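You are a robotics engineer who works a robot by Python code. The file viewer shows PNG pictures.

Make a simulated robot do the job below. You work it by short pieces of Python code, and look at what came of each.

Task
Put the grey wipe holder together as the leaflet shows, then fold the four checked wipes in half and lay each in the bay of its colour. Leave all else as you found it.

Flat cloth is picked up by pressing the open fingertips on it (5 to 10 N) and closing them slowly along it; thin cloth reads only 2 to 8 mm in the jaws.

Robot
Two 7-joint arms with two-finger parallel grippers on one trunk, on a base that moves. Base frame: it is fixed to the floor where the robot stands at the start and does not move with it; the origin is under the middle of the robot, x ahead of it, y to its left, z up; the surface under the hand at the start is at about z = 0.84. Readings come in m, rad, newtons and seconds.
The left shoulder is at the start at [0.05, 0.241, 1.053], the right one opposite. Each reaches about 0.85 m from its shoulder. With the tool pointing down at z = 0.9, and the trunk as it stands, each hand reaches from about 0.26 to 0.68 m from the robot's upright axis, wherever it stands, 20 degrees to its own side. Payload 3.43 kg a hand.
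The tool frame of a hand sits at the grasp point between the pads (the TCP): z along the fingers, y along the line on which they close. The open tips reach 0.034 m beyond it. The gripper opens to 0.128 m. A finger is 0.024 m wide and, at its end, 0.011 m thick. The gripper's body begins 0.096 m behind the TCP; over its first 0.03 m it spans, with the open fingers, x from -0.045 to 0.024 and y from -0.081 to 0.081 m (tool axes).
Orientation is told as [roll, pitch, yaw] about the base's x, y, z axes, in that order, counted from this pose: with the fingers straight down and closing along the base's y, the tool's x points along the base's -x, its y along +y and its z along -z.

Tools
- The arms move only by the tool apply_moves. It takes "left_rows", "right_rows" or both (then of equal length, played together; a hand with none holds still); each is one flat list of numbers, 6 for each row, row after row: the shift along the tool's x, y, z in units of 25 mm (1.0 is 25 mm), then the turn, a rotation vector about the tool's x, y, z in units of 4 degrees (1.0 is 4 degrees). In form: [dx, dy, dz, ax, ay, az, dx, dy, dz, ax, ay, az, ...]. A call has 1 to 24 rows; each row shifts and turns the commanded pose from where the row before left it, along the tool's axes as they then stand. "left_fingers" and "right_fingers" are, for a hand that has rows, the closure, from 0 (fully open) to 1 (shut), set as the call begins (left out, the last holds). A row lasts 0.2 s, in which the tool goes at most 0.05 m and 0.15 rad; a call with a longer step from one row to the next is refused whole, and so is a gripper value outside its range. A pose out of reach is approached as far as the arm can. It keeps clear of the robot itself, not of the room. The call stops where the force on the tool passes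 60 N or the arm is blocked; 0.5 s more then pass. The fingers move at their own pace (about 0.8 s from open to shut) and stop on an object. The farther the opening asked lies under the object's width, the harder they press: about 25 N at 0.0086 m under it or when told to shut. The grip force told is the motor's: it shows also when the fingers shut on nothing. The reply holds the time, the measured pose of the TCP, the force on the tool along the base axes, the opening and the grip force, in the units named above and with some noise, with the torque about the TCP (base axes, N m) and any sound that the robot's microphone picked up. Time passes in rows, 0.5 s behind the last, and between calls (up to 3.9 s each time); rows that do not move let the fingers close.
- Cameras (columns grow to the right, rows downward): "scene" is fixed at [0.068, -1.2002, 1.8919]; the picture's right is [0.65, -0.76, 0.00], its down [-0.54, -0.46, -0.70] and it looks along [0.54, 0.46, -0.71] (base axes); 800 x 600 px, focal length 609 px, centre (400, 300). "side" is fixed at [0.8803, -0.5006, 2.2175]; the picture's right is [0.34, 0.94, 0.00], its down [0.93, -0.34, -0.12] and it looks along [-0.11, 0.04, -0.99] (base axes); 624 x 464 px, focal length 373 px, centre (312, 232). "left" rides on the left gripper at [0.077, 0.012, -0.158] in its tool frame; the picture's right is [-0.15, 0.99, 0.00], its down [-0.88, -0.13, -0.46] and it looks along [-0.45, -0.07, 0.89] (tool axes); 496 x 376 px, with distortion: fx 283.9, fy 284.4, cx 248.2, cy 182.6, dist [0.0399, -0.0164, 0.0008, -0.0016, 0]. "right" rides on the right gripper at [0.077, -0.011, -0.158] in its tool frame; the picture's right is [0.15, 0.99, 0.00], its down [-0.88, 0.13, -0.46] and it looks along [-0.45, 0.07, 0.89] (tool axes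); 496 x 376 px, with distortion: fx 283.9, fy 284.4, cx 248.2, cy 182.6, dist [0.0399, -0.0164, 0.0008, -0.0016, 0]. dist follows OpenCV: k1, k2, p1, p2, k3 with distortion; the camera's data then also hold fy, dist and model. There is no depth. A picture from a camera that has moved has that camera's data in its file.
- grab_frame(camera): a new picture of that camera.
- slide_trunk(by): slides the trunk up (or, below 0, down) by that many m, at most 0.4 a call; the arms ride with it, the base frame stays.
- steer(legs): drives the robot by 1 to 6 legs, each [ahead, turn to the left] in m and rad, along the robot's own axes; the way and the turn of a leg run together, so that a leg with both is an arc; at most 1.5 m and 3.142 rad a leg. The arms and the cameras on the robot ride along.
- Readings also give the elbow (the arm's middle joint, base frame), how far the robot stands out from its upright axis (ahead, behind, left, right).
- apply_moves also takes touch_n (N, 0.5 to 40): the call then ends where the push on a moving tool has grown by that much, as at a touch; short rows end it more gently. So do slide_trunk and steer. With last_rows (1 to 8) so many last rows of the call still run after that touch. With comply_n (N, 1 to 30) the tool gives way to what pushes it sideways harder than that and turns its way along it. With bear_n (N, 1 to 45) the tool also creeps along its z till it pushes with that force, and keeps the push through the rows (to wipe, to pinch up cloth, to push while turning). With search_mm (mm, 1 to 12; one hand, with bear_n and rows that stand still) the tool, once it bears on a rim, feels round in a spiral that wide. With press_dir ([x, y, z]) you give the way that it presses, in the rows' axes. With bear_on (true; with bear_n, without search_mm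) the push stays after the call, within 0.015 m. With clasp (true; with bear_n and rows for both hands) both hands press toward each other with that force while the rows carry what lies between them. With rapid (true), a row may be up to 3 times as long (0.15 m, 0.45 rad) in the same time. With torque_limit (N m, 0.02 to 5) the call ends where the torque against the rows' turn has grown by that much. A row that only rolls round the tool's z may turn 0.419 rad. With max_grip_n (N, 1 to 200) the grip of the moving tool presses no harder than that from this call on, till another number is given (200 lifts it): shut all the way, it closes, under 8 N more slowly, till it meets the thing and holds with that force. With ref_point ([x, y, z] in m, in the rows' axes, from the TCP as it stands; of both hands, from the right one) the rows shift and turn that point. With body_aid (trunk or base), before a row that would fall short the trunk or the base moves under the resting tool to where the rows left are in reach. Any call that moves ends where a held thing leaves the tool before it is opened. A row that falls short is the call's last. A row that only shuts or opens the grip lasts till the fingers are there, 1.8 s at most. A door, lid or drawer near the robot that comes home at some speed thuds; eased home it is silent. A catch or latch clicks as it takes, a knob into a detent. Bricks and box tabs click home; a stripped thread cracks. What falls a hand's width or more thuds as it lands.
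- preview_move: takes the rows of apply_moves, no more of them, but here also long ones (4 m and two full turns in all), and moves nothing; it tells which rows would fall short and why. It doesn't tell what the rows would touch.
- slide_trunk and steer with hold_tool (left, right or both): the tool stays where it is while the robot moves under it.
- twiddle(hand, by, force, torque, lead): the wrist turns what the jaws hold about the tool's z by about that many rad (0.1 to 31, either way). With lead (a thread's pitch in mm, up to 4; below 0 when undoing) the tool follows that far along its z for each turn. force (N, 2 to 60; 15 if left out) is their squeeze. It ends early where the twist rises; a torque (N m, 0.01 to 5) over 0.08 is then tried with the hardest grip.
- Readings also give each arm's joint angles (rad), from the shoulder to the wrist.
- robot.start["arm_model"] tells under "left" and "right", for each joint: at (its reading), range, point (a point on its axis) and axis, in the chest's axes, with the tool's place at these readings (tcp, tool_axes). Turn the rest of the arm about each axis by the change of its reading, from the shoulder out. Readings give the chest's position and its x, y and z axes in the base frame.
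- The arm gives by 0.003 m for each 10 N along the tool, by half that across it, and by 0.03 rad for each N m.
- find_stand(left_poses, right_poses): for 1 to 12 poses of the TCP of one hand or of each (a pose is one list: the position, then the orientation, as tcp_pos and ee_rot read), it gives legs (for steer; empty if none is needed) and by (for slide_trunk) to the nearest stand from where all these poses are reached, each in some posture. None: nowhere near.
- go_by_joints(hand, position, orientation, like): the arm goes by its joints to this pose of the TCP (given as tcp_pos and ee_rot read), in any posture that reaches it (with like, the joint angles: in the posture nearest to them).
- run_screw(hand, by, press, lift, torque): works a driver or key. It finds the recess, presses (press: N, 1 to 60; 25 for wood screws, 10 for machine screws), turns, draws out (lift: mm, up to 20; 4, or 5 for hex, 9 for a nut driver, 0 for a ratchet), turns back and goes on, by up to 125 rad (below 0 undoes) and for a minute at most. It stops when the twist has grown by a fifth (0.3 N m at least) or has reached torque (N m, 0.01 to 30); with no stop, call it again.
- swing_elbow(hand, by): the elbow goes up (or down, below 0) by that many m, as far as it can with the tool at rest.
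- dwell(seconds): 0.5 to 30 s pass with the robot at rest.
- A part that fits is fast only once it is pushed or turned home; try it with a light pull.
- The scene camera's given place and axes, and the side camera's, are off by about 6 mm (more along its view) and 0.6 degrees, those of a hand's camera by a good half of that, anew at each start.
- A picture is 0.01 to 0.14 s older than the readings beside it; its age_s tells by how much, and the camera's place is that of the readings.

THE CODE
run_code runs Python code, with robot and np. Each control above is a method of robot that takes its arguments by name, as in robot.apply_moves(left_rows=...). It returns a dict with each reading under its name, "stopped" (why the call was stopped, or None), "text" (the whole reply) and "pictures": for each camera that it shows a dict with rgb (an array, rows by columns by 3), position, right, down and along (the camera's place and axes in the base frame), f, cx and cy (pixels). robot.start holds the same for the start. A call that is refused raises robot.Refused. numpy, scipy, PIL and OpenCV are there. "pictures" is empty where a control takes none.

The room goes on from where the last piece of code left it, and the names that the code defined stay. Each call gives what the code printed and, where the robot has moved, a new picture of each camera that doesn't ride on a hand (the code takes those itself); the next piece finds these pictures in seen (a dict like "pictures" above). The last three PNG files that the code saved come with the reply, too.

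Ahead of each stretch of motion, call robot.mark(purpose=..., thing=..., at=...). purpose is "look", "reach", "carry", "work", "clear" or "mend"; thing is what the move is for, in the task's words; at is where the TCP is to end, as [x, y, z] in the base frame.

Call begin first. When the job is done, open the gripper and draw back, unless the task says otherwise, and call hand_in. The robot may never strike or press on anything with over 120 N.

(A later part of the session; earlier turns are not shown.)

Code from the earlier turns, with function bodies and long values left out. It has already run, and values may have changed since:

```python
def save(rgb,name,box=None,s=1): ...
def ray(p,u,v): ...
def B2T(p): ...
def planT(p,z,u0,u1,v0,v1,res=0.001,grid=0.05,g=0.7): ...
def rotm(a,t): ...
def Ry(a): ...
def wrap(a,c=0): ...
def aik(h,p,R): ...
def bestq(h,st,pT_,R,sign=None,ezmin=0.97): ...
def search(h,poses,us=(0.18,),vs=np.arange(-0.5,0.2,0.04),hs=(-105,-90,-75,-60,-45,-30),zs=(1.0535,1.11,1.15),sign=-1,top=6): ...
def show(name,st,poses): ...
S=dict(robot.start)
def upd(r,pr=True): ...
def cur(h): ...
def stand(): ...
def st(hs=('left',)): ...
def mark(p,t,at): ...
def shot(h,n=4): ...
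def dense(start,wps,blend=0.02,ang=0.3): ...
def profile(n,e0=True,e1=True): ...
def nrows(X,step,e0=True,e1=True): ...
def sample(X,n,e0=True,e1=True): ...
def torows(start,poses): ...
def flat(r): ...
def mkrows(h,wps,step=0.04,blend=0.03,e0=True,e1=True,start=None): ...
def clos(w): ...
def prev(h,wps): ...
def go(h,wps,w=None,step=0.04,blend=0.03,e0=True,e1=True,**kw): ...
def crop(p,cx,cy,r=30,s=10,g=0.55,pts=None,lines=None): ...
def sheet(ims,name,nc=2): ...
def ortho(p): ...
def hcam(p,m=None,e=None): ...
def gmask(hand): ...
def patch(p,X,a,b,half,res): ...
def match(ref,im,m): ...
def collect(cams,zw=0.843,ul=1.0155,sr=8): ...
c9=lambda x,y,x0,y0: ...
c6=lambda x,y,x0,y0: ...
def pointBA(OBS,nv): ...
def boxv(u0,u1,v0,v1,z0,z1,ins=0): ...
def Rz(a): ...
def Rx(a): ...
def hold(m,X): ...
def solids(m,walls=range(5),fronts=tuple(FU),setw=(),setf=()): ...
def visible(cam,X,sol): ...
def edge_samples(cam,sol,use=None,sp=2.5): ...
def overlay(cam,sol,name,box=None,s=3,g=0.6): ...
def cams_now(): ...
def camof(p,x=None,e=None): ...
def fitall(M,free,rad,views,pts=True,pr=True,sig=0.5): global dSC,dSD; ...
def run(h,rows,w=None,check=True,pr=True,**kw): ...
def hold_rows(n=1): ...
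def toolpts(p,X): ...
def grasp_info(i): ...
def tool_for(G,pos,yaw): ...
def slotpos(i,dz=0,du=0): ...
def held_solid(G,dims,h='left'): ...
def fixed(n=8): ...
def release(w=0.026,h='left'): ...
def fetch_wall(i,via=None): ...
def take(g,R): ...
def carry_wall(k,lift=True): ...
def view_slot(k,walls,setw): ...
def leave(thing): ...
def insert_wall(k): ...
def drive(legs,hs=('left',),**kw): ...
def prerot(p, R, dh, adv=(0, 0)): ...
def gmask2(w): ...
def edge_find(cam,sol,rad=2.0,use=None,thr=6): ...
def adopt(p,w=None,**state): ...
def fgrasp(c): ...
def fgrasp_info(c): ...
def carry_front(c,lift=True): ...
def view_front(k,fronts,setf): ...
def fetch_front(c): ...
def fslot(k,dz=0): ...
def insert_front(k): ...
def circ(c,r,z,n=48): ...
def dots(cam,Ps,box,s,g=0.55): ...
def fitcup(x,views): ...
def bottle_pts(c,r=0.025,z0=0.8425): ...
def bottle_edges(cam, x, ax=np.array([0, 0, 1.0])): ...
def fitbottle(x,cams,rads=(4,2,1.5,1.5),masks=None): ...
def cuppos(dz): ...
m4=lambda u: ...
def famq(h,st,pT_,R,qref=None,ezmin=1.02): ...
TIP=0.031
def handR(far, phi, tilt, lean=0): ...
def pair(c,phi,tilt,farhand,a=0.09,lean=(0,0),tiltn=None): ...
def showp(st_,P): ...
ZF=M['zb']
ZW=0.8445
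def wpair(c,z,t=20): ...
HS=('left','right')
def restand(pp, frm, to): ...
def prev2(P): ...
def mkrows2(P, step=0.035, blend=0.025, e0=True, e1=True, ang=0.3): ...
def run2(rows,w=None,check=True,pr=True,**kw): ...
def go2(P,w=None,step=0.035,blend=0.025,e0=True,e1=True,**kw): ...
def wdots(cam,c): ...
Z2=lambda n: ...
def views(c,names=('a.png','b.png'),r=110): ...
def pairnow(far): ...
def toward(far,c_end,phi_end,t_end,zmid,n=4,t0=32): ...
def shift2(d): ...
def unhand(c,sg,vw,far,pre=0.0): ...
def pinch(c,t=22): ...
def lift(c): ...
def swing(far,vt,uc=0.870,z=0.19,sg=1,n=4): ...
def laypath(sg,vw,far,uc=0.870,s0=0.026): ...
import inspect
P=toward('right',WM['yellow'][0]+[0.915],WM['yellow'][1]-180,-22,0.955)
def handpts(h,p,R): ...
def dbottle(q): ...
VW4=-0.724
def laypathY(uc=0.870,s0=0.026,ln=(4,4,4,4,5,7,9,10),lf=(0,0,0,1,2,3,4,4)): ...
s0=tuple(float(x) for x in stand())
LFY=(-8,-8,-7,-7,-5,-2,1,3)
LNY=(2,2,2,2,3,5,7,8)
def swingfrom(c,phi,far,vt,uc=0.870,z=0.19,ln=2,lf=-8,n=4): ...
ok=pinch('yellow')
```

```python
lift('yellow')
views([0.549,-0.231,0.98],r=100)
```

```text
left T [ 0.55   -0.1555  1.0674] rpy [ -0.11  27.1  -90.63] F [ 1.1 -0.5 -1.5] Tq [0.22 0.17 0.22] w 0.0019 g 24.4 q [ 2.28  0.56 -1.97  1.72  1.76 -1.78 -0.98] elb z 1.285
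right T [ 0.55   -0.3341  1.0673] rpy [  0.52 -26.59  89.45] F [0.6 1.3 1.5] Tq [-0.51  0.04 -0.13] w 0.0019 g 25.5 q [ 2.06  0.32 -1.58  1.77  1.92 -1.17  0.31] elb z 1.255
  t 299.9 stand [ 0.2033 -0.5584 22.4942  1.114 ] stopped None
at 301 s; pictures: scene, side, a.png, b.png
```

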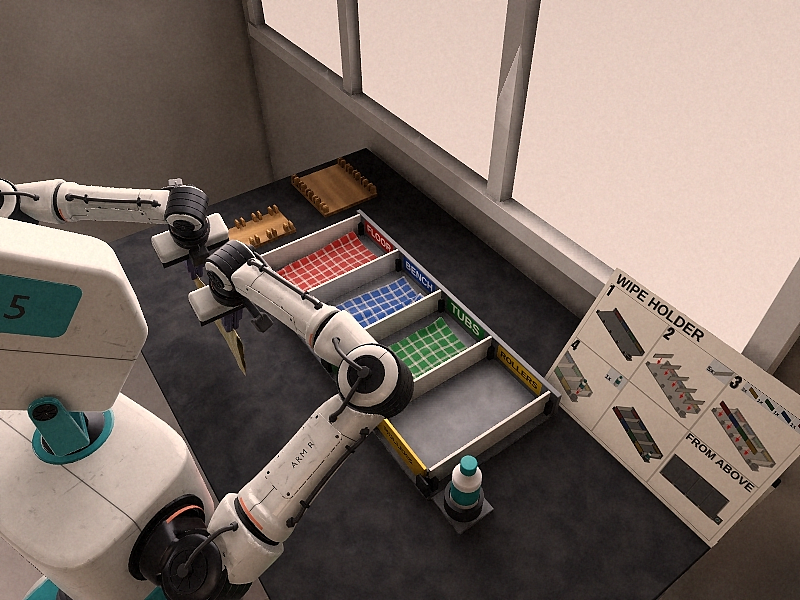

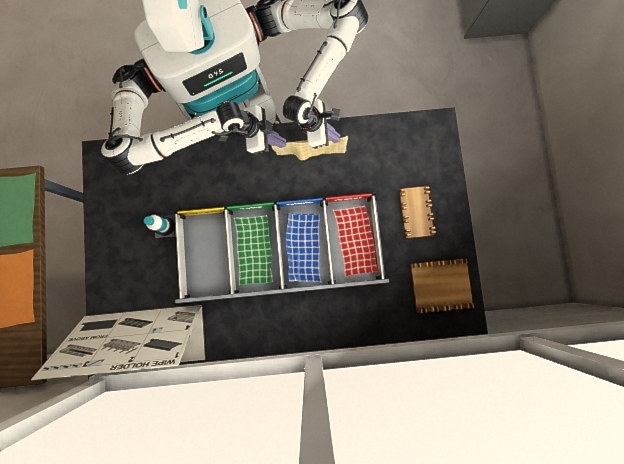

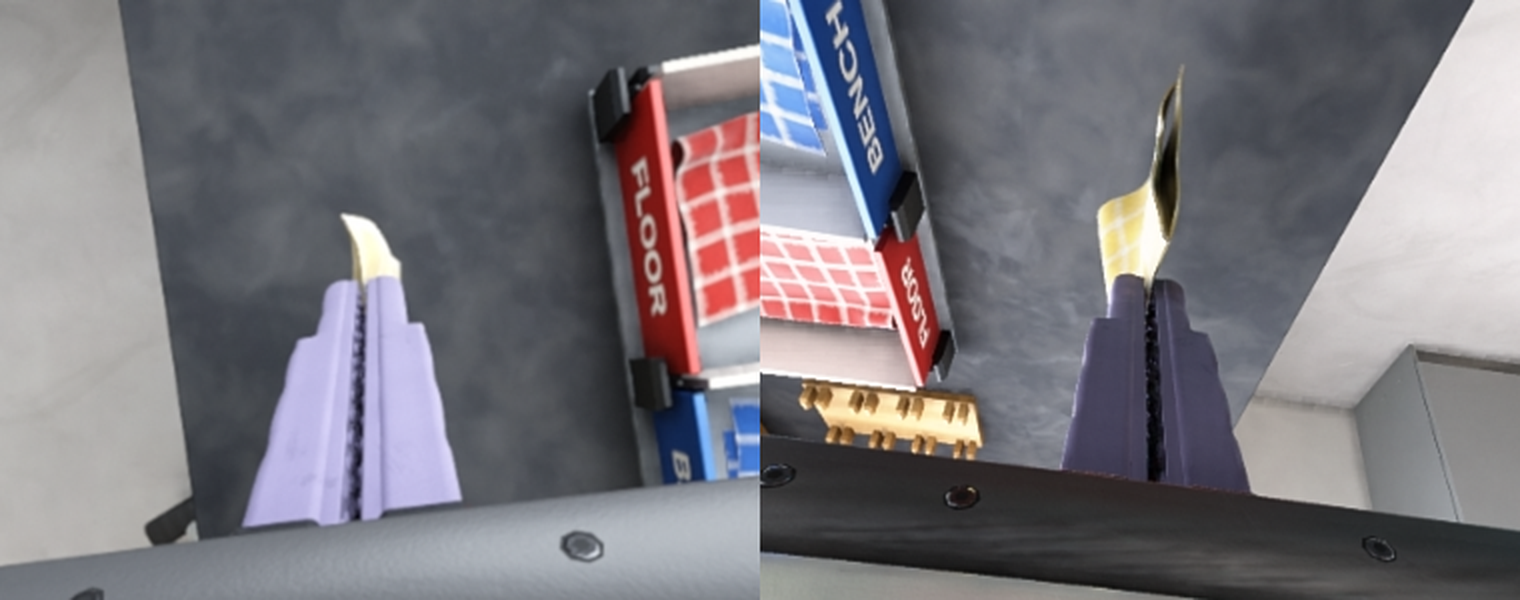

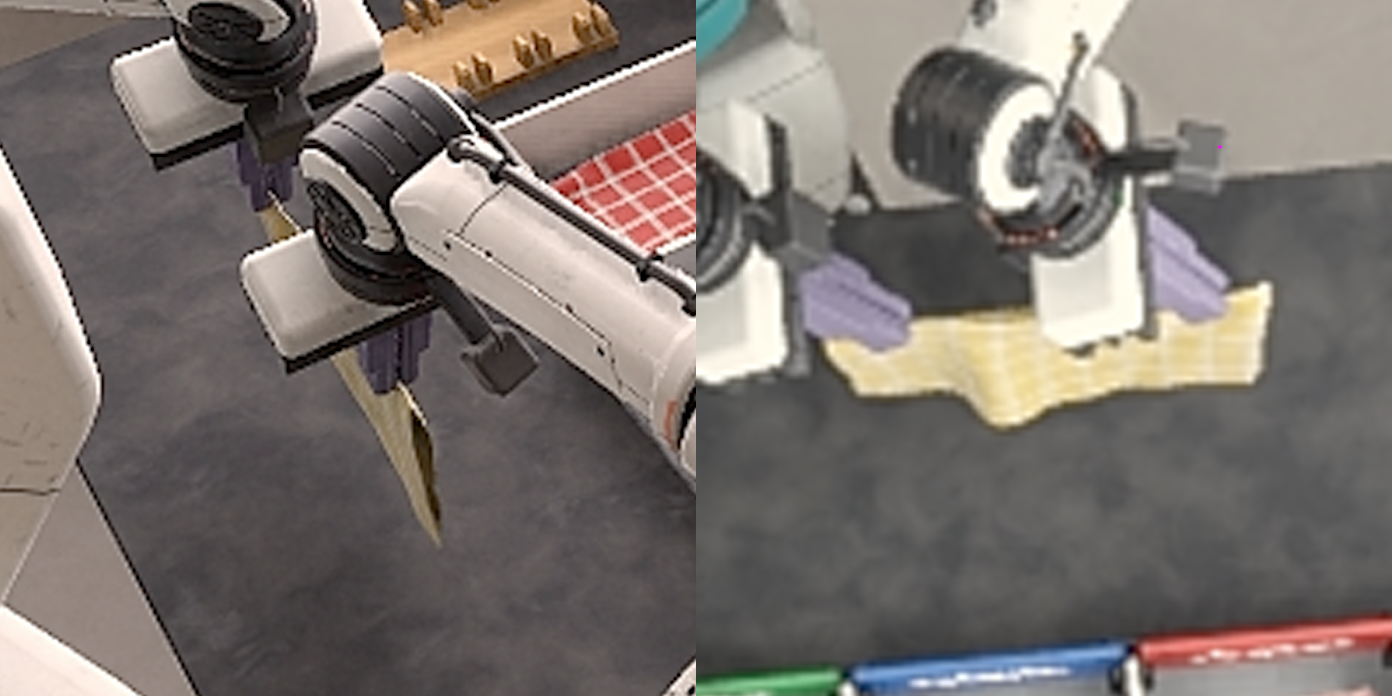

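```python
LP=laypathY(ln=LNY,lf=LFY)
mark('carry','yellow checked wipe',LP[-1]['left'][0])
drive([[0,np.radians(-19.7-stand()[2])]],hs=HS)
c,phi,a_=pairnow('left'); print(c,phi,a_)
P=swingfrom(c,phi,'left',VW4+0.026)+[LP[0]]
r=prev2(P+LP[1:])
if 'every row is in reach' in r['text'] and all(S[h+'_grip_width']>0.001 for h in HS):
    go2(P,step=0.03)
    views([0.872,VW4+0.05,0.95],r=100)
```

```text
left T [ 0.7304 -0.4887  1.0674] rpy [  -0.17   26.99 -132.85] F [-0.3 -0.5  2.2] Tq [-0.    0.16  0.17] w 0.0019 g 24.4 q [ 2.27  0.56 -1.96  1.72  1.76 -1.78 -0.98] elb z 1.284
right T [ 0.6108 -0.6219  1.0669] rpy [  0.52 -26.81  47.69] F [0.9 0.5 1.8] Tq [-0.33  0.24 -0.08] w 0.0019 g 24.9 q [ 2.06  0.32 -1.58  1.77  1.92 -1.17  0.32] elb z 1.255
  t 303.6 stand [  0.2033  -0.5586 -19.314    1.114 ] stopped None
[ 0.6799 -0.5448  1.0395] 47.96110298140157 0.08955661028711127
every row is in reach
left T [ 0.944  -0.6944  1.0627] rpy [   9.4    30.48 -175.32] F [-2.7 -1.5  0.5] Tq [0.32 0.03 0.34] w 0.0019 g 24.5 q [ 1.87 -0.03 -1.8   0.42  1.62 -1.28 -2.31] elb z 1.203
right T [ 0.7642 -0.6996  1.0625] rpy [  2.18 -32.09  -1.42] F [ 2.1 -2.  -0.2] Tq [ 0.07 -0.06 -0.09] w 0.0019 g 25.1 q [ 2.09  0.13 -1.82  1.36  1.69 -1.14  0.93] elb z 1.264
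  t 306.6 stand [  0.2032  -0.5584 -19.3347   1.1149] stopped None
at 307 s; pictures: scene, side, a.png, b.png
```

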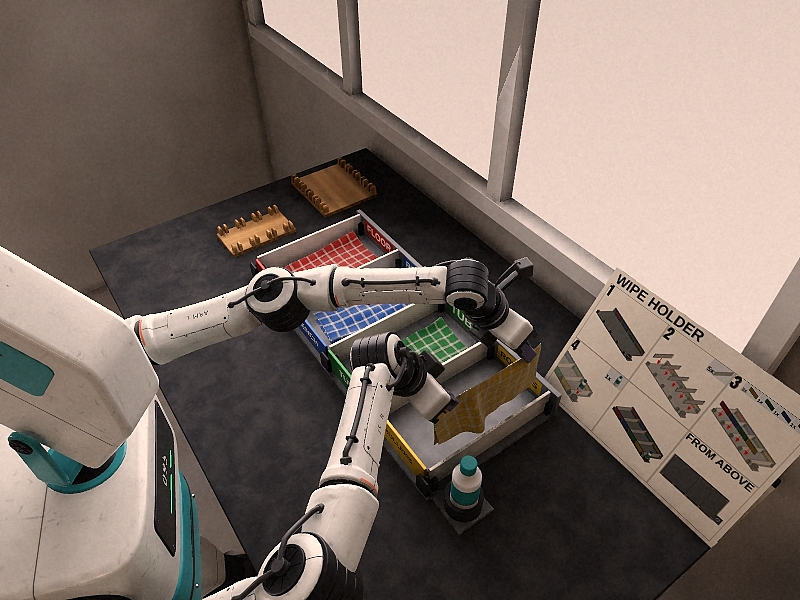

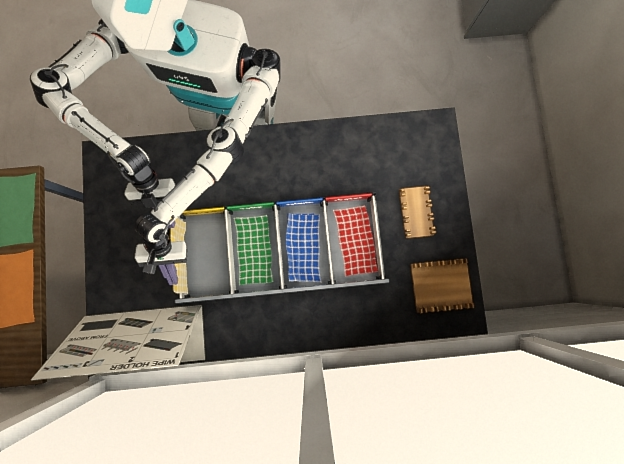

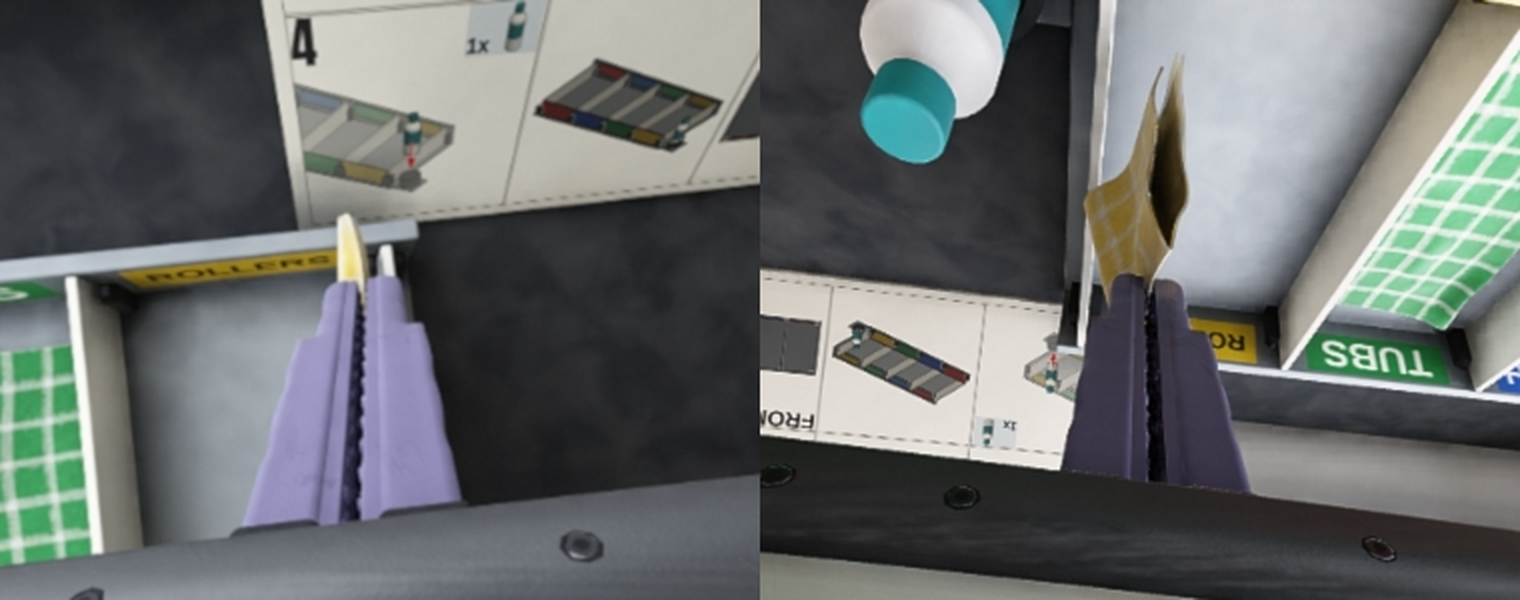

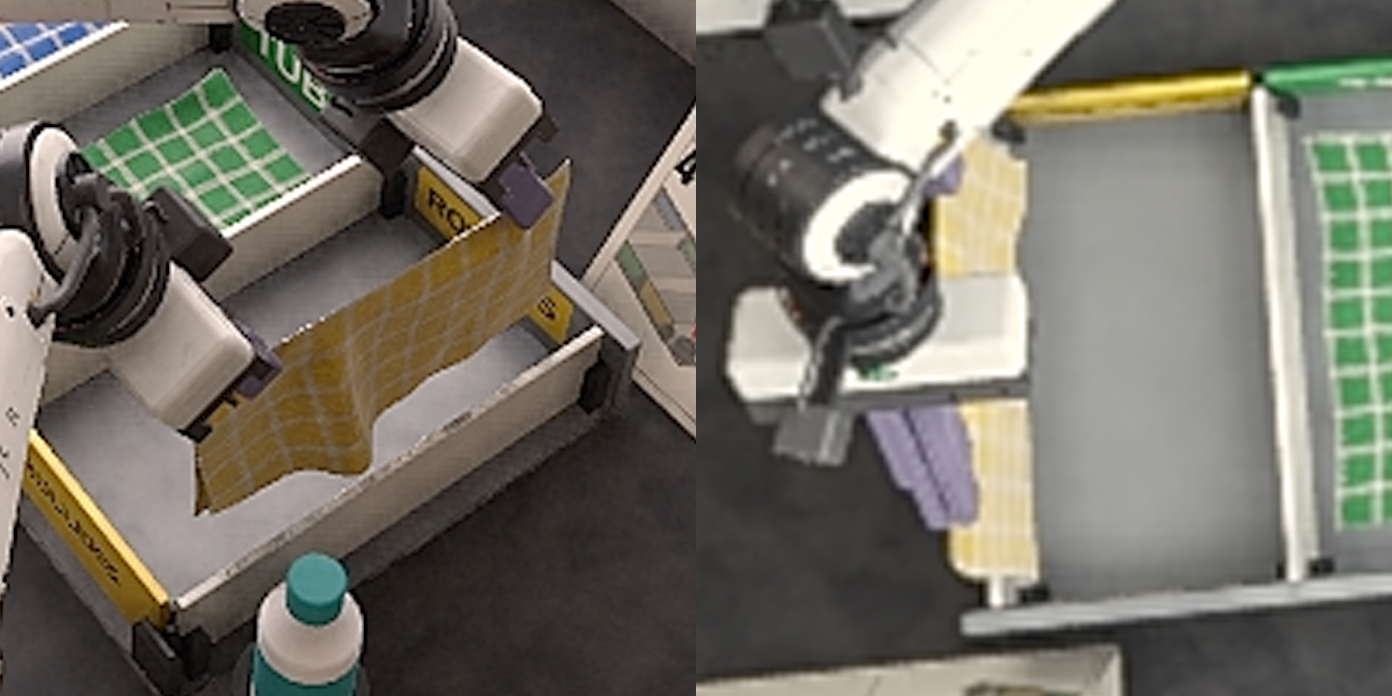

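```python
K=[(0.047,0.177,31,31,-8,2),(0.046,0.153,31,31,-7,2),(0.027,0.117,31,30,-7,2),(0.039,0.095,31,30,-5,3),(0.072,0.069,31,29,-2,5),(0.107,0.034,31.5,29,1,7),(0.132,0.010,32,29,3,8)]
LP2=[pair([0.870,VW4+s_,ZF+z],0,tf,'left',lean=(lf,ln),tiltn=tn) for s_,z,tf,tn,lf,ln in K]
r=prev2(LP2)
if 'every row is in reach' in r['text']:
    go2(LP2,step=0.015,blend=0.012)
    views([0.872,VW4+0.08,0.87],r=90)
```

```text
every row is in reach
left T [ 0.9425 -0.5937  0.8871] rpy [ -3.61  32.03 178.09] F [-5.3  0.6  1.5] Tq [-0.16 -0.15  0.23] w 0.0019 g 25.1 q [ 1.74  0.31 -2.02  1.02  1.37 -1.09 -1.98] elb z 1.155
right T [ 0.7644 -0.5952  0.8896] rpy [  9.11 -28.88  -4.22] F [ 3.8 -0.7  1. ] Tq [-0.15 -0.07 -0.25] w 0.0019 g 25.0 q [ 1.81 -0.12 -1.95  1.29  1.49 -0.89  1.21] elb z 1.179
  t 311.2 stand [  0.2031  -0.5586 -19.3347   1.114 ] stopped None
at 311 s; pictures: scene, side, a.png, b.png
```

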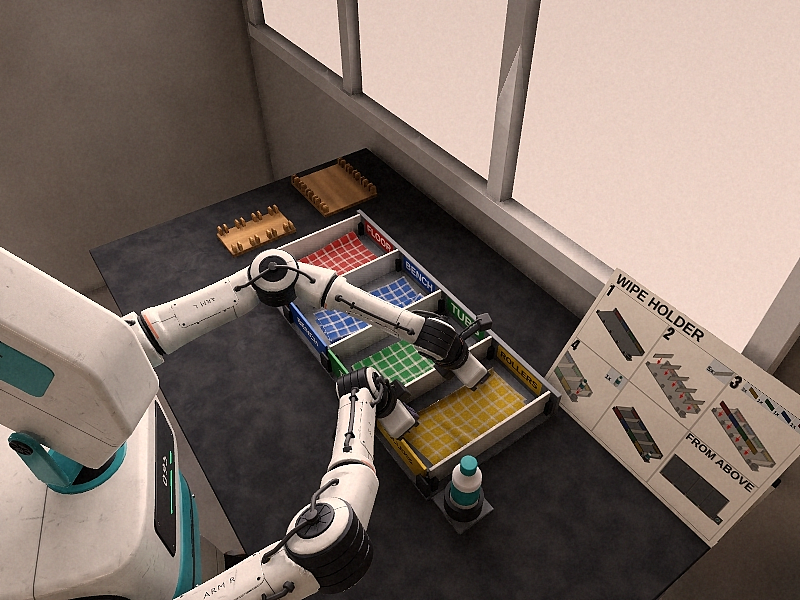

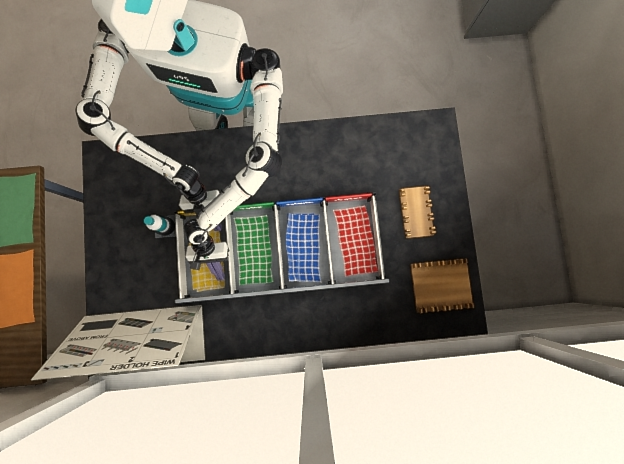

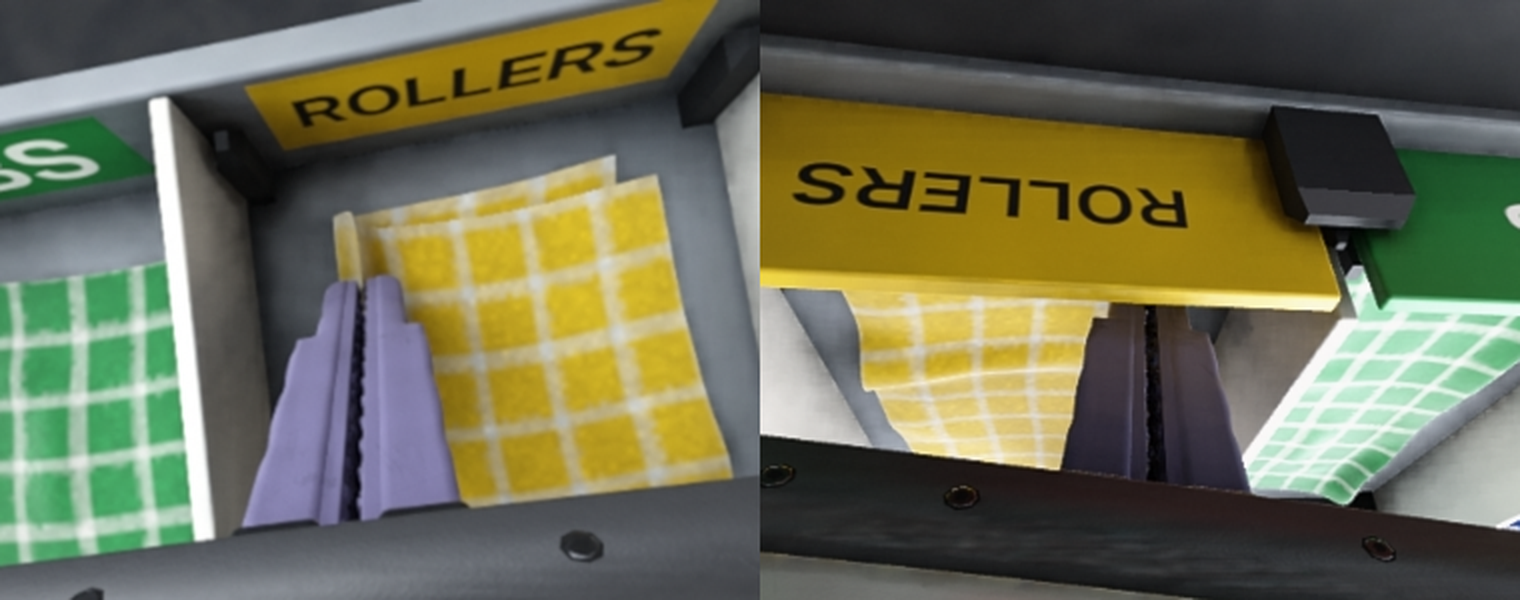

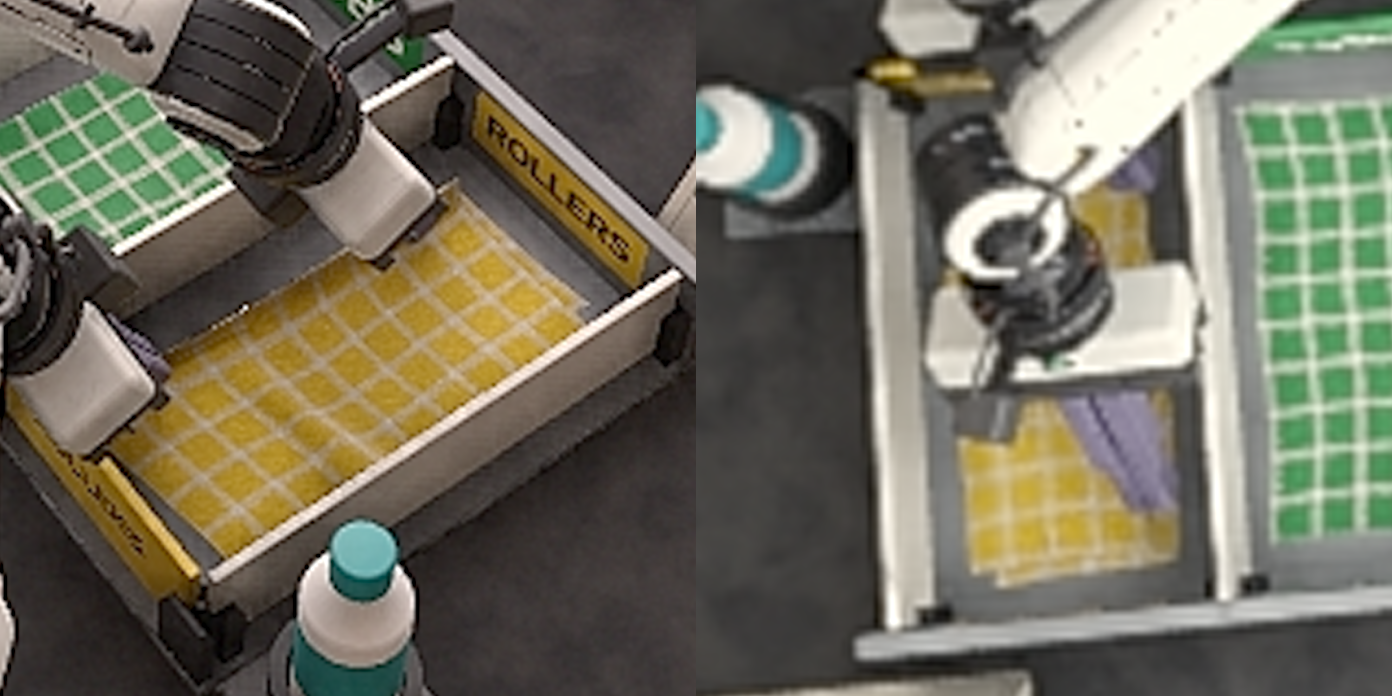

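```python
Pe=pair([0.865,VW4+0.137,ZF+0.11],0,32,'left',lean=(3,8))
mark('clear','yellow checked wipe',Pe['left'][0])
run2(Z2(2),w=0.015,check=False,pr=False)
go2([shift2(np.array([0,0.009,0.008])),shift2(np.array([0,0.011,0.026])),Pe],step=0.016,blend=0.006)
views([0.872,VW4+0.08,0.87],r=90)
```

```text
left T [ 0.9411 -0.5885  0.9873] rpy [ -3.5   32.09 178.15] F [-1.6  1.1  1.2] Tq [-0.08 -0.29 -0.05] w 0.015 g 0.0 q [ 1.89  0.33 -1.95  1.02  1.46 -1.24 -2.09] elb z 1.2
right T [ 0.7581 -0.5911  0.9861] rpy [  9.4  -30.88  -4.85] F [-1.1 -0.4  1.6] Tq [-0.22  0.11 -0.35] w 0.015 g 0.0 q [ 1.97 -0.08 -1.83  1.33  1.59 -1.02  1.18] elb z 1.228
  t 315.2 stand [  0.2033  -0.5584 -19.3347   1.1136] stopped None
at 315 s; pictures: scene, side, a.png, b.png
```

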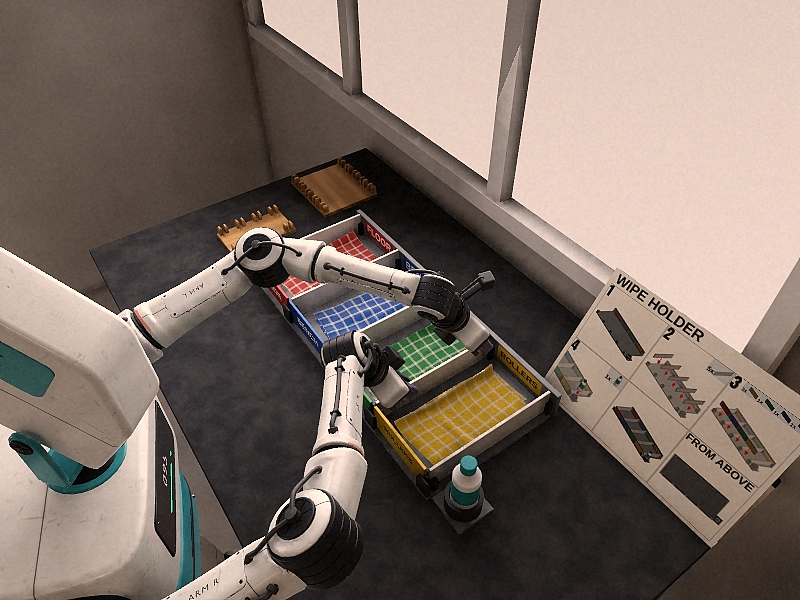

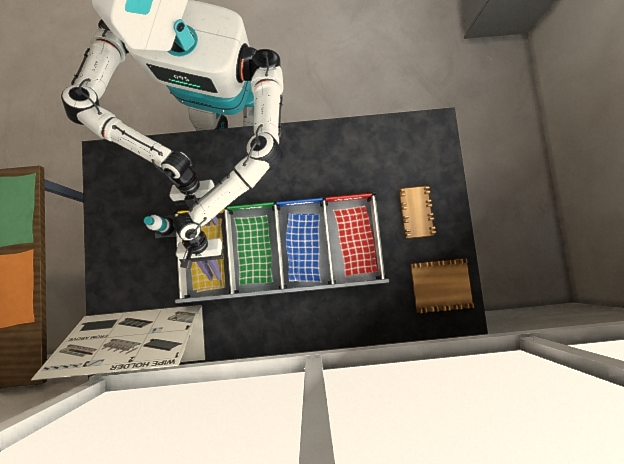

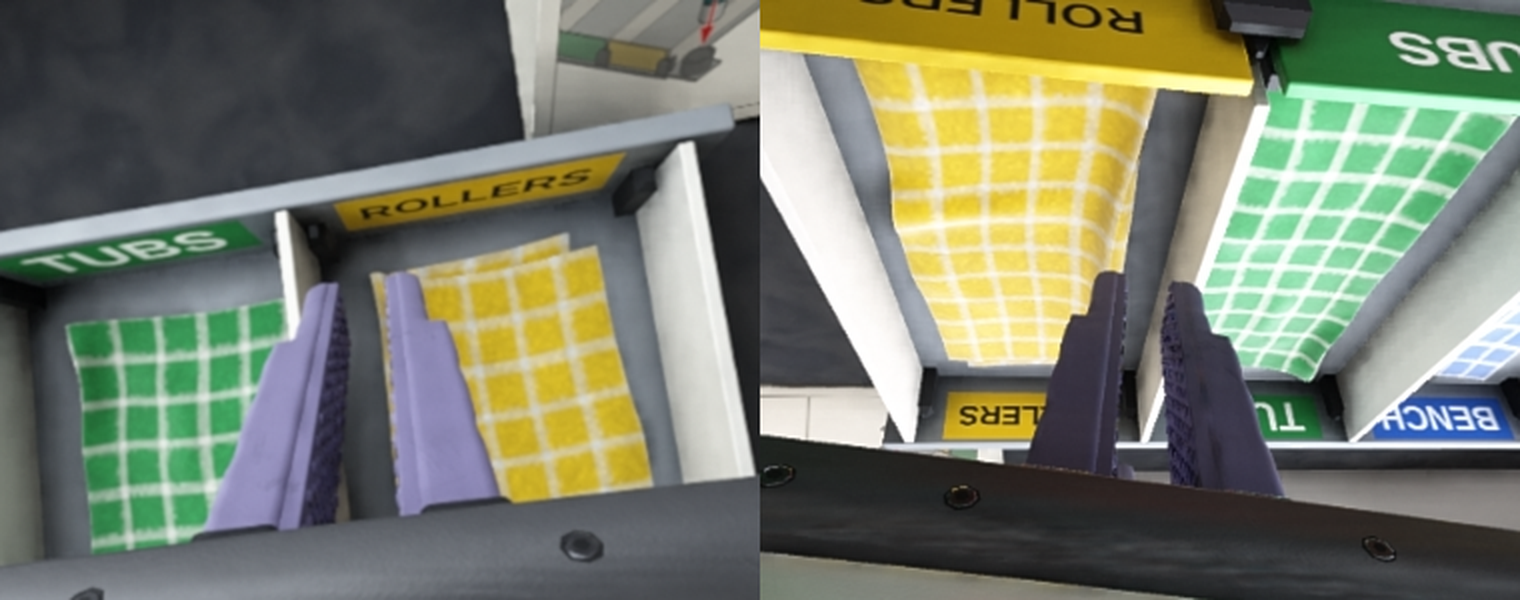

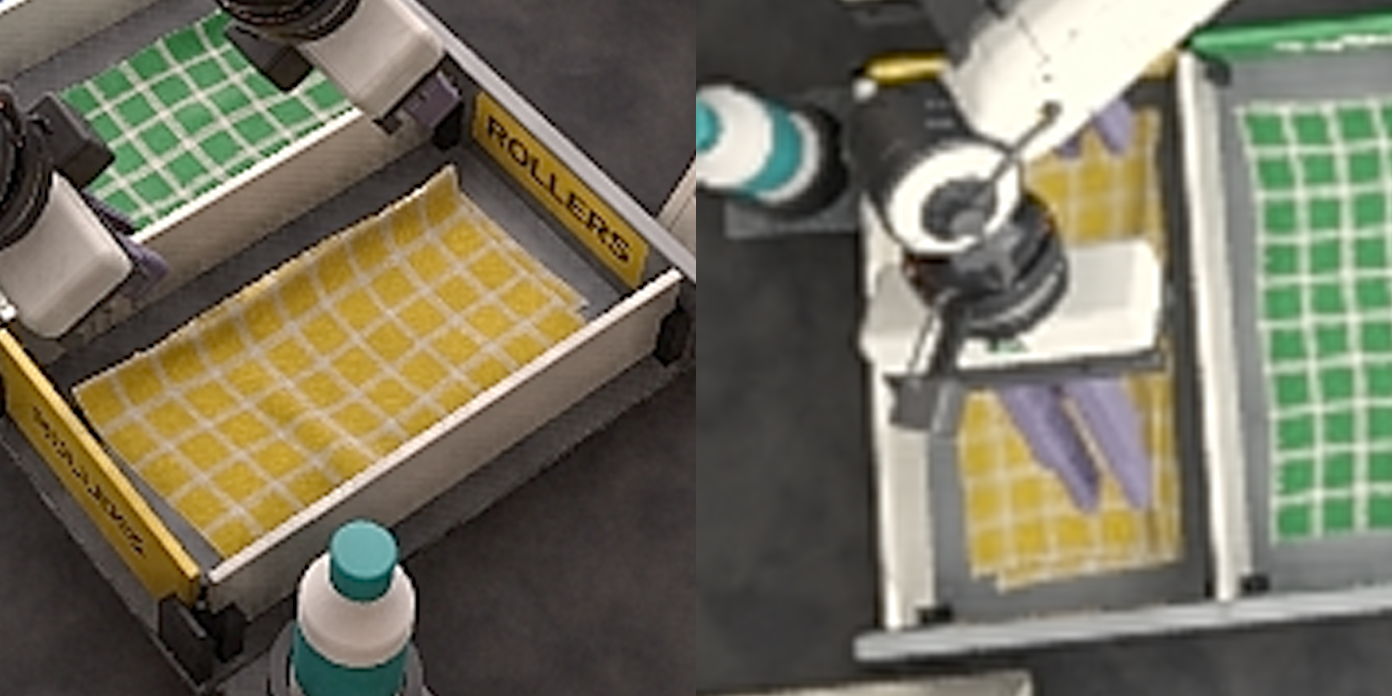

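```python
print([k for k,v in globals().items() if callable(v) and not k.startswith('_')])
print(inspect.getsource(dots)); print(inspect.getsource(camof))
a,b=fixed(12)
L_=shot('left',3); R_=shot('right',3)
save(dots(a,np.array([[0,0,0.]]),(380,345,540,475),7,0.7),'a.png')
save(np.hstack([L_['rgb'][60:260,200:400],R_['rgb'][20:220,90:290]]),'b.png',s=4)
```

```text
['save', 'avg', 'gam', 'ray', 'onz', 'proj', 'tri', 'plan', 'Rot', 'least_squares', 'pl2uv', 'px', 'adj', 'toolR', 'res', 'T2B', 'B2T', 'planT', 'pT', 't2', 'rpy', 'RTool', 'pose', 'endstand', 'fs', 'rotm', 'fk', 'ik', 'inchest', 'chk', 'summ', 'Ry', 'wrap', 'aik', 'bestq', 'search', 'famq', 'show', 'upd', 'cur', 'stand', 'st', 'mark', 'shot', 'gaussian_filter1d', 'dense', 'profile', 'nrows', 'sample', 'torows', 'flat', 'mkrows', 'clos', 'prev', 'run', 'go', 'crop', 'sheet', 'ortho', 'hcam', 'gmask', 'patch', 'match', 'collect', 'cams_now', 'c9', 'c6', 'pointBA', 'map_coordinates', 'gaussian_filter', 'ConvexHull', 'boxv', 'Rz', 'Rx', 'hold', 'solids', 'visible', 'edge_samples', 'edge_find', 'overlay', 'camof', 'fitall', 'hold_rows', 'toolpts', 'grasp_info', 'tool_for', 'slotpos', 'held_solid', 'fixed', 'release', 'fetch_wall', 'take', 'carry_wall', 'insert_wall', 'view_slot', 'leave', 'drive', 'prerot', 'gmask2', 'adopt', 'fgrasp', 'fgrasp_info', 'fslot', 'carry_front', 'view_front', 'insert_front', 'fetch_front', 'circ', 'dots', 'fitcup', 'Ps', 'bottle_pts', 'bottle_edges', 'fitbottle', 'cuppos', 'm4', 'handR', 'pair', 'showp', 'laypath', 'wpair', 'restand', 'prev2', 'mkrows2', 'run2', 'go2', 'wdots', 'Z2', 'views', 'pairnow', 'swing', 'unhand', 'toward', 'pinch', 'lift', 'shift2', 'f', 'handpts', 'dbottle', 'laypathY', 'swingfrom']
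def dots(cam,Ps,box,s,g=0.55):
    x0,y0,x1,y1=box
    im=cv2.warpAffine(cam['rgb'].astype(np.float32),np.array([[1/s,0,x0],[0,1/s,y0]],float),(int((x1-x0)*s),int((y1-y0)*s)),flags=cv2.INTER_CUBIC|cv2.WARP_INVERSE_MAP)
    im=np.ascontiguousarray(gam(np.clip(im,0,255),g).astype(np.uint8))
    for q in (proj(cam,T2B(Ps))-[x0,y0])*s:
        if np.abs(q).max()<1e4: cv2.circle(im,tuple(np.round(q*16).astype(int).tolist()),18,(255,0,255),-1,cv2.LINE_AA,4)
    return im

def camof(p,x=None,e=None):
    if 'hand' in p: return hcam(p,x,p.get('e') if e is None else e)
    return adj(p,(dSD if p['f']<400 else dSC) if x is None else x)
at 315 s; pictures: a.png, b.png
```

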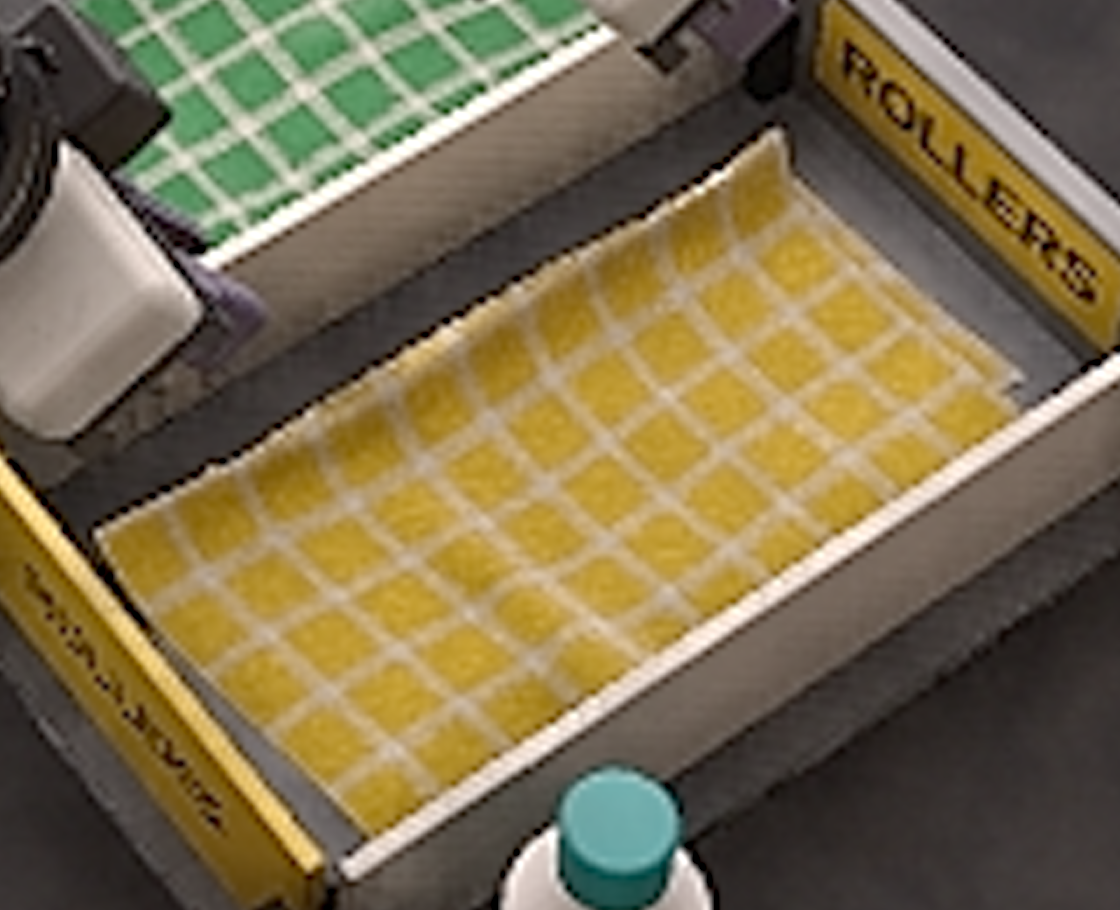

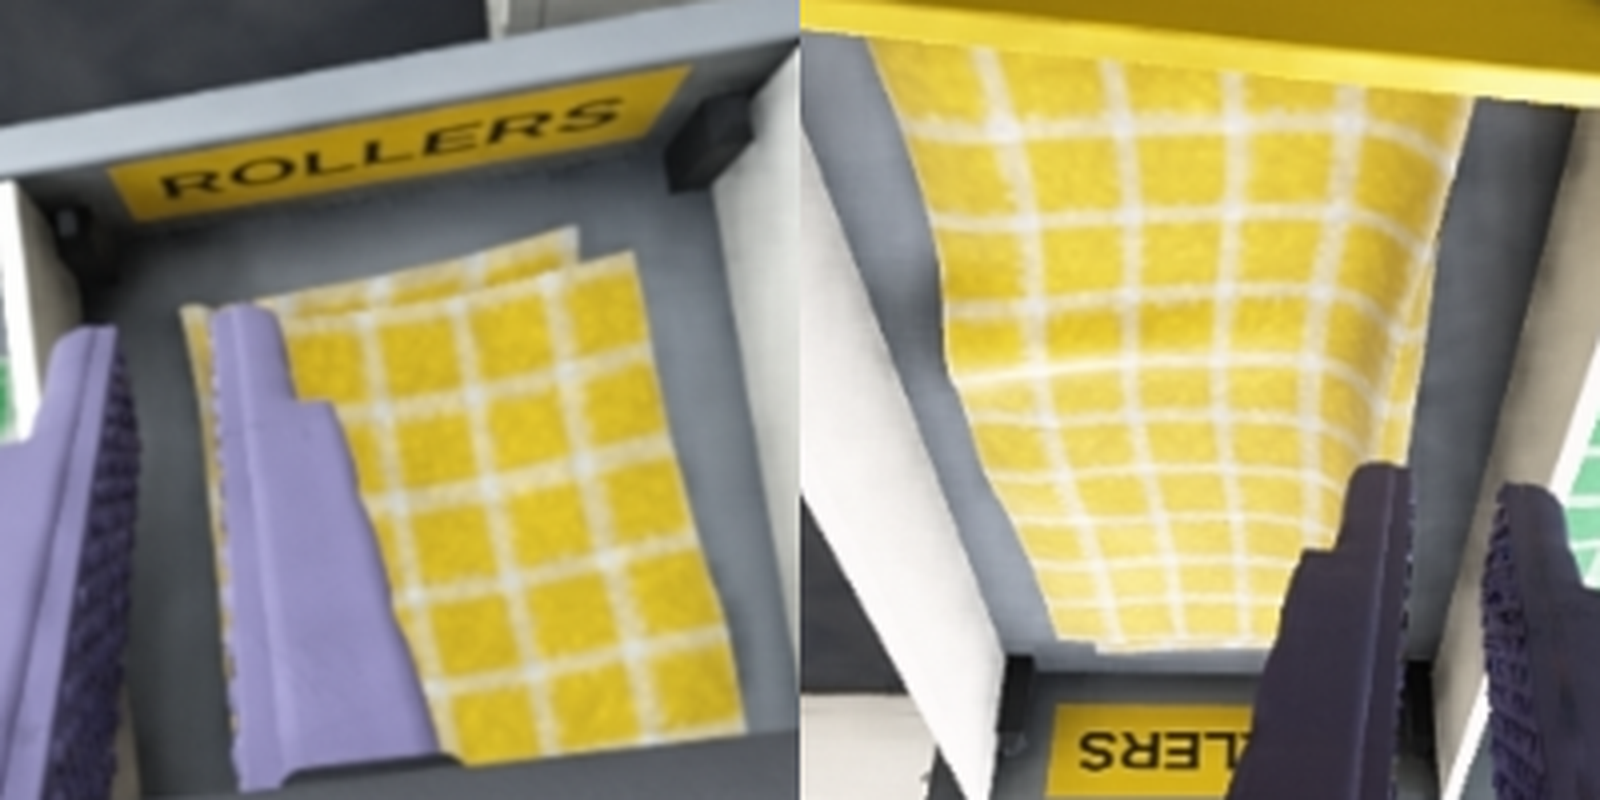

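```python
Lc=camof(L_,e=np.zeros(6)); Rc=camof(R_,e=np.zeros(6))
def T3(*obs):
    A=np.zeros((3,3)); bb=np.zeros(3); rs=[]
    for cam,uv in obs:
        o,d=cam['position'],ray(cam,*uv) if ray.__code__.co_argcount==3 else ray(cam,uv)
        d=np.array(d[-1] if isinstance(d,tuple) else d); d=d/np.linalg.norm(d); M=np.eye(3)-np.outer(d,d); A+=M; bb+=M@np.array(o); rs.append((np.array(o),M))
    x=np.linalg.solve(A,bb); return B2T(x).round(4),[round(float(np.linalg.norm(M@(x-o))),4) for o,M in rs]
sa=lambda x,y:(380+x/7,345+y/7); sl=lambda x,y:(200+(x-1.5)/4,60+(y-1.5)/4); sr=lambda x,y:(90+(x-800-1.5)/4,20+(y-1.5)/4)
print('far ridge top',T3((a,sa(778,130)),(Lc,sl(190,307))))
print('far low corner',T3((a,sa(1022,380)),(Lc,sl(577,228))))
print('ridge x line 3',T3((a,sa(310,412)),(Rc,sr(1415,335))))
print('ridge x line 2',T3((a,sa(236,468)),(Rc,sr(1437,250))))
```

```text
far ridge top (array([ 0.9935, -0.5828,  0.8696]), [0.0005, 0.0005])
far low corner (array([ 1.0022, -0.6859,  0.8506]), [0.0002, 0.0002])
ridge x line 3 (array([ 0.8149, -0.584 ,  0.8663]), [0.0023, 0.0023])
ridge x line 2 (array([ 0.7896, -0.5826,  0.8615]), [0.0002, 0.0002])
at 315 s; pictures: none, as the robot has not moved
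```

```python
c,phi,a_=pairnow('left'); e=np.array([0.585,-0.57,1.03]); P=[]
for f in (0.25,0.5,0.75,1.0):
    cc=c+(e-c)*f; cc[2]=c[2]+(e[2]-c[2])*min(1,1.6*f)
    P.append(pair(cc,phi+(60-phi)*f,32-10*f,'left',a=0.09+0.03*f,lean=(3*(1-f),8*(1-f))))
for pp in P:
    d=min(dbottle(q) for n,q in handpts('right',*pp['right'])); print(pp['left'][0].round(3),pp['right'][0].round(3),round(d,3))
r=prev2(P)
if 'every row is in reach' in r['text']:
    mark('clear','wipe holder',P[-1]['left'][0])
    go2(P,w=0.128,step=0.035)
    a,b=fixed(12)
    save(np.vstack([planT(b,0.853,0.68,1.06,-0.86,0.02,0.0007,0.05),planT(a,0.853,0.68,1.06,-0.86,0.02,0.0007,0.05)]),'a.png')
    save(dots(a,np.array([[0,0,0.]]),(230,190,580,545),3.2,0.7),'b.png')
```

```text
[ 0.875 -0.563  1.015] [ 0.687 -0.615  1.015] 0.123
[ 0.805 -0.534  1.044] [ 0.623 -0.64   1.044] 0.16
[ 0.726 -0.504  1.058] [ 0.567 -0.664  1.058] 0.19
[ 0.639 -0.476  1.059] [ 0.519 -0.684  1.059] 0.211
every row is in reach
left T [ 0.6392 -0.4754  1.0603] rpy [  -0.29   21.89 -119.9 ] F [ 1.2 -0.3 -0.5] Tq [0.08 0.13 0.1 ] w 0.1279 g 0.1 q [ 2.37  0.62 -1.96  1.96  2.   -1.79 -0.59] elb z 1.299
right T [ 0.5182 -0.6835  1.0571] rpy [ -0.52 -22.4   59.95] F [1.  0.3 0.8] Tq [-0.2   0.21 -0.02] w 0.1279 g 0.0 q [ 2.05  0.6  -1.51  2.08  2.02 -1.27  0.14] elb z 1.239
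  t 318.0 stand [  0.2033  -0.5583 -19.3347   1.1147] stopped None
at 318 s; pictures: scene, side, a.png, b.png
```

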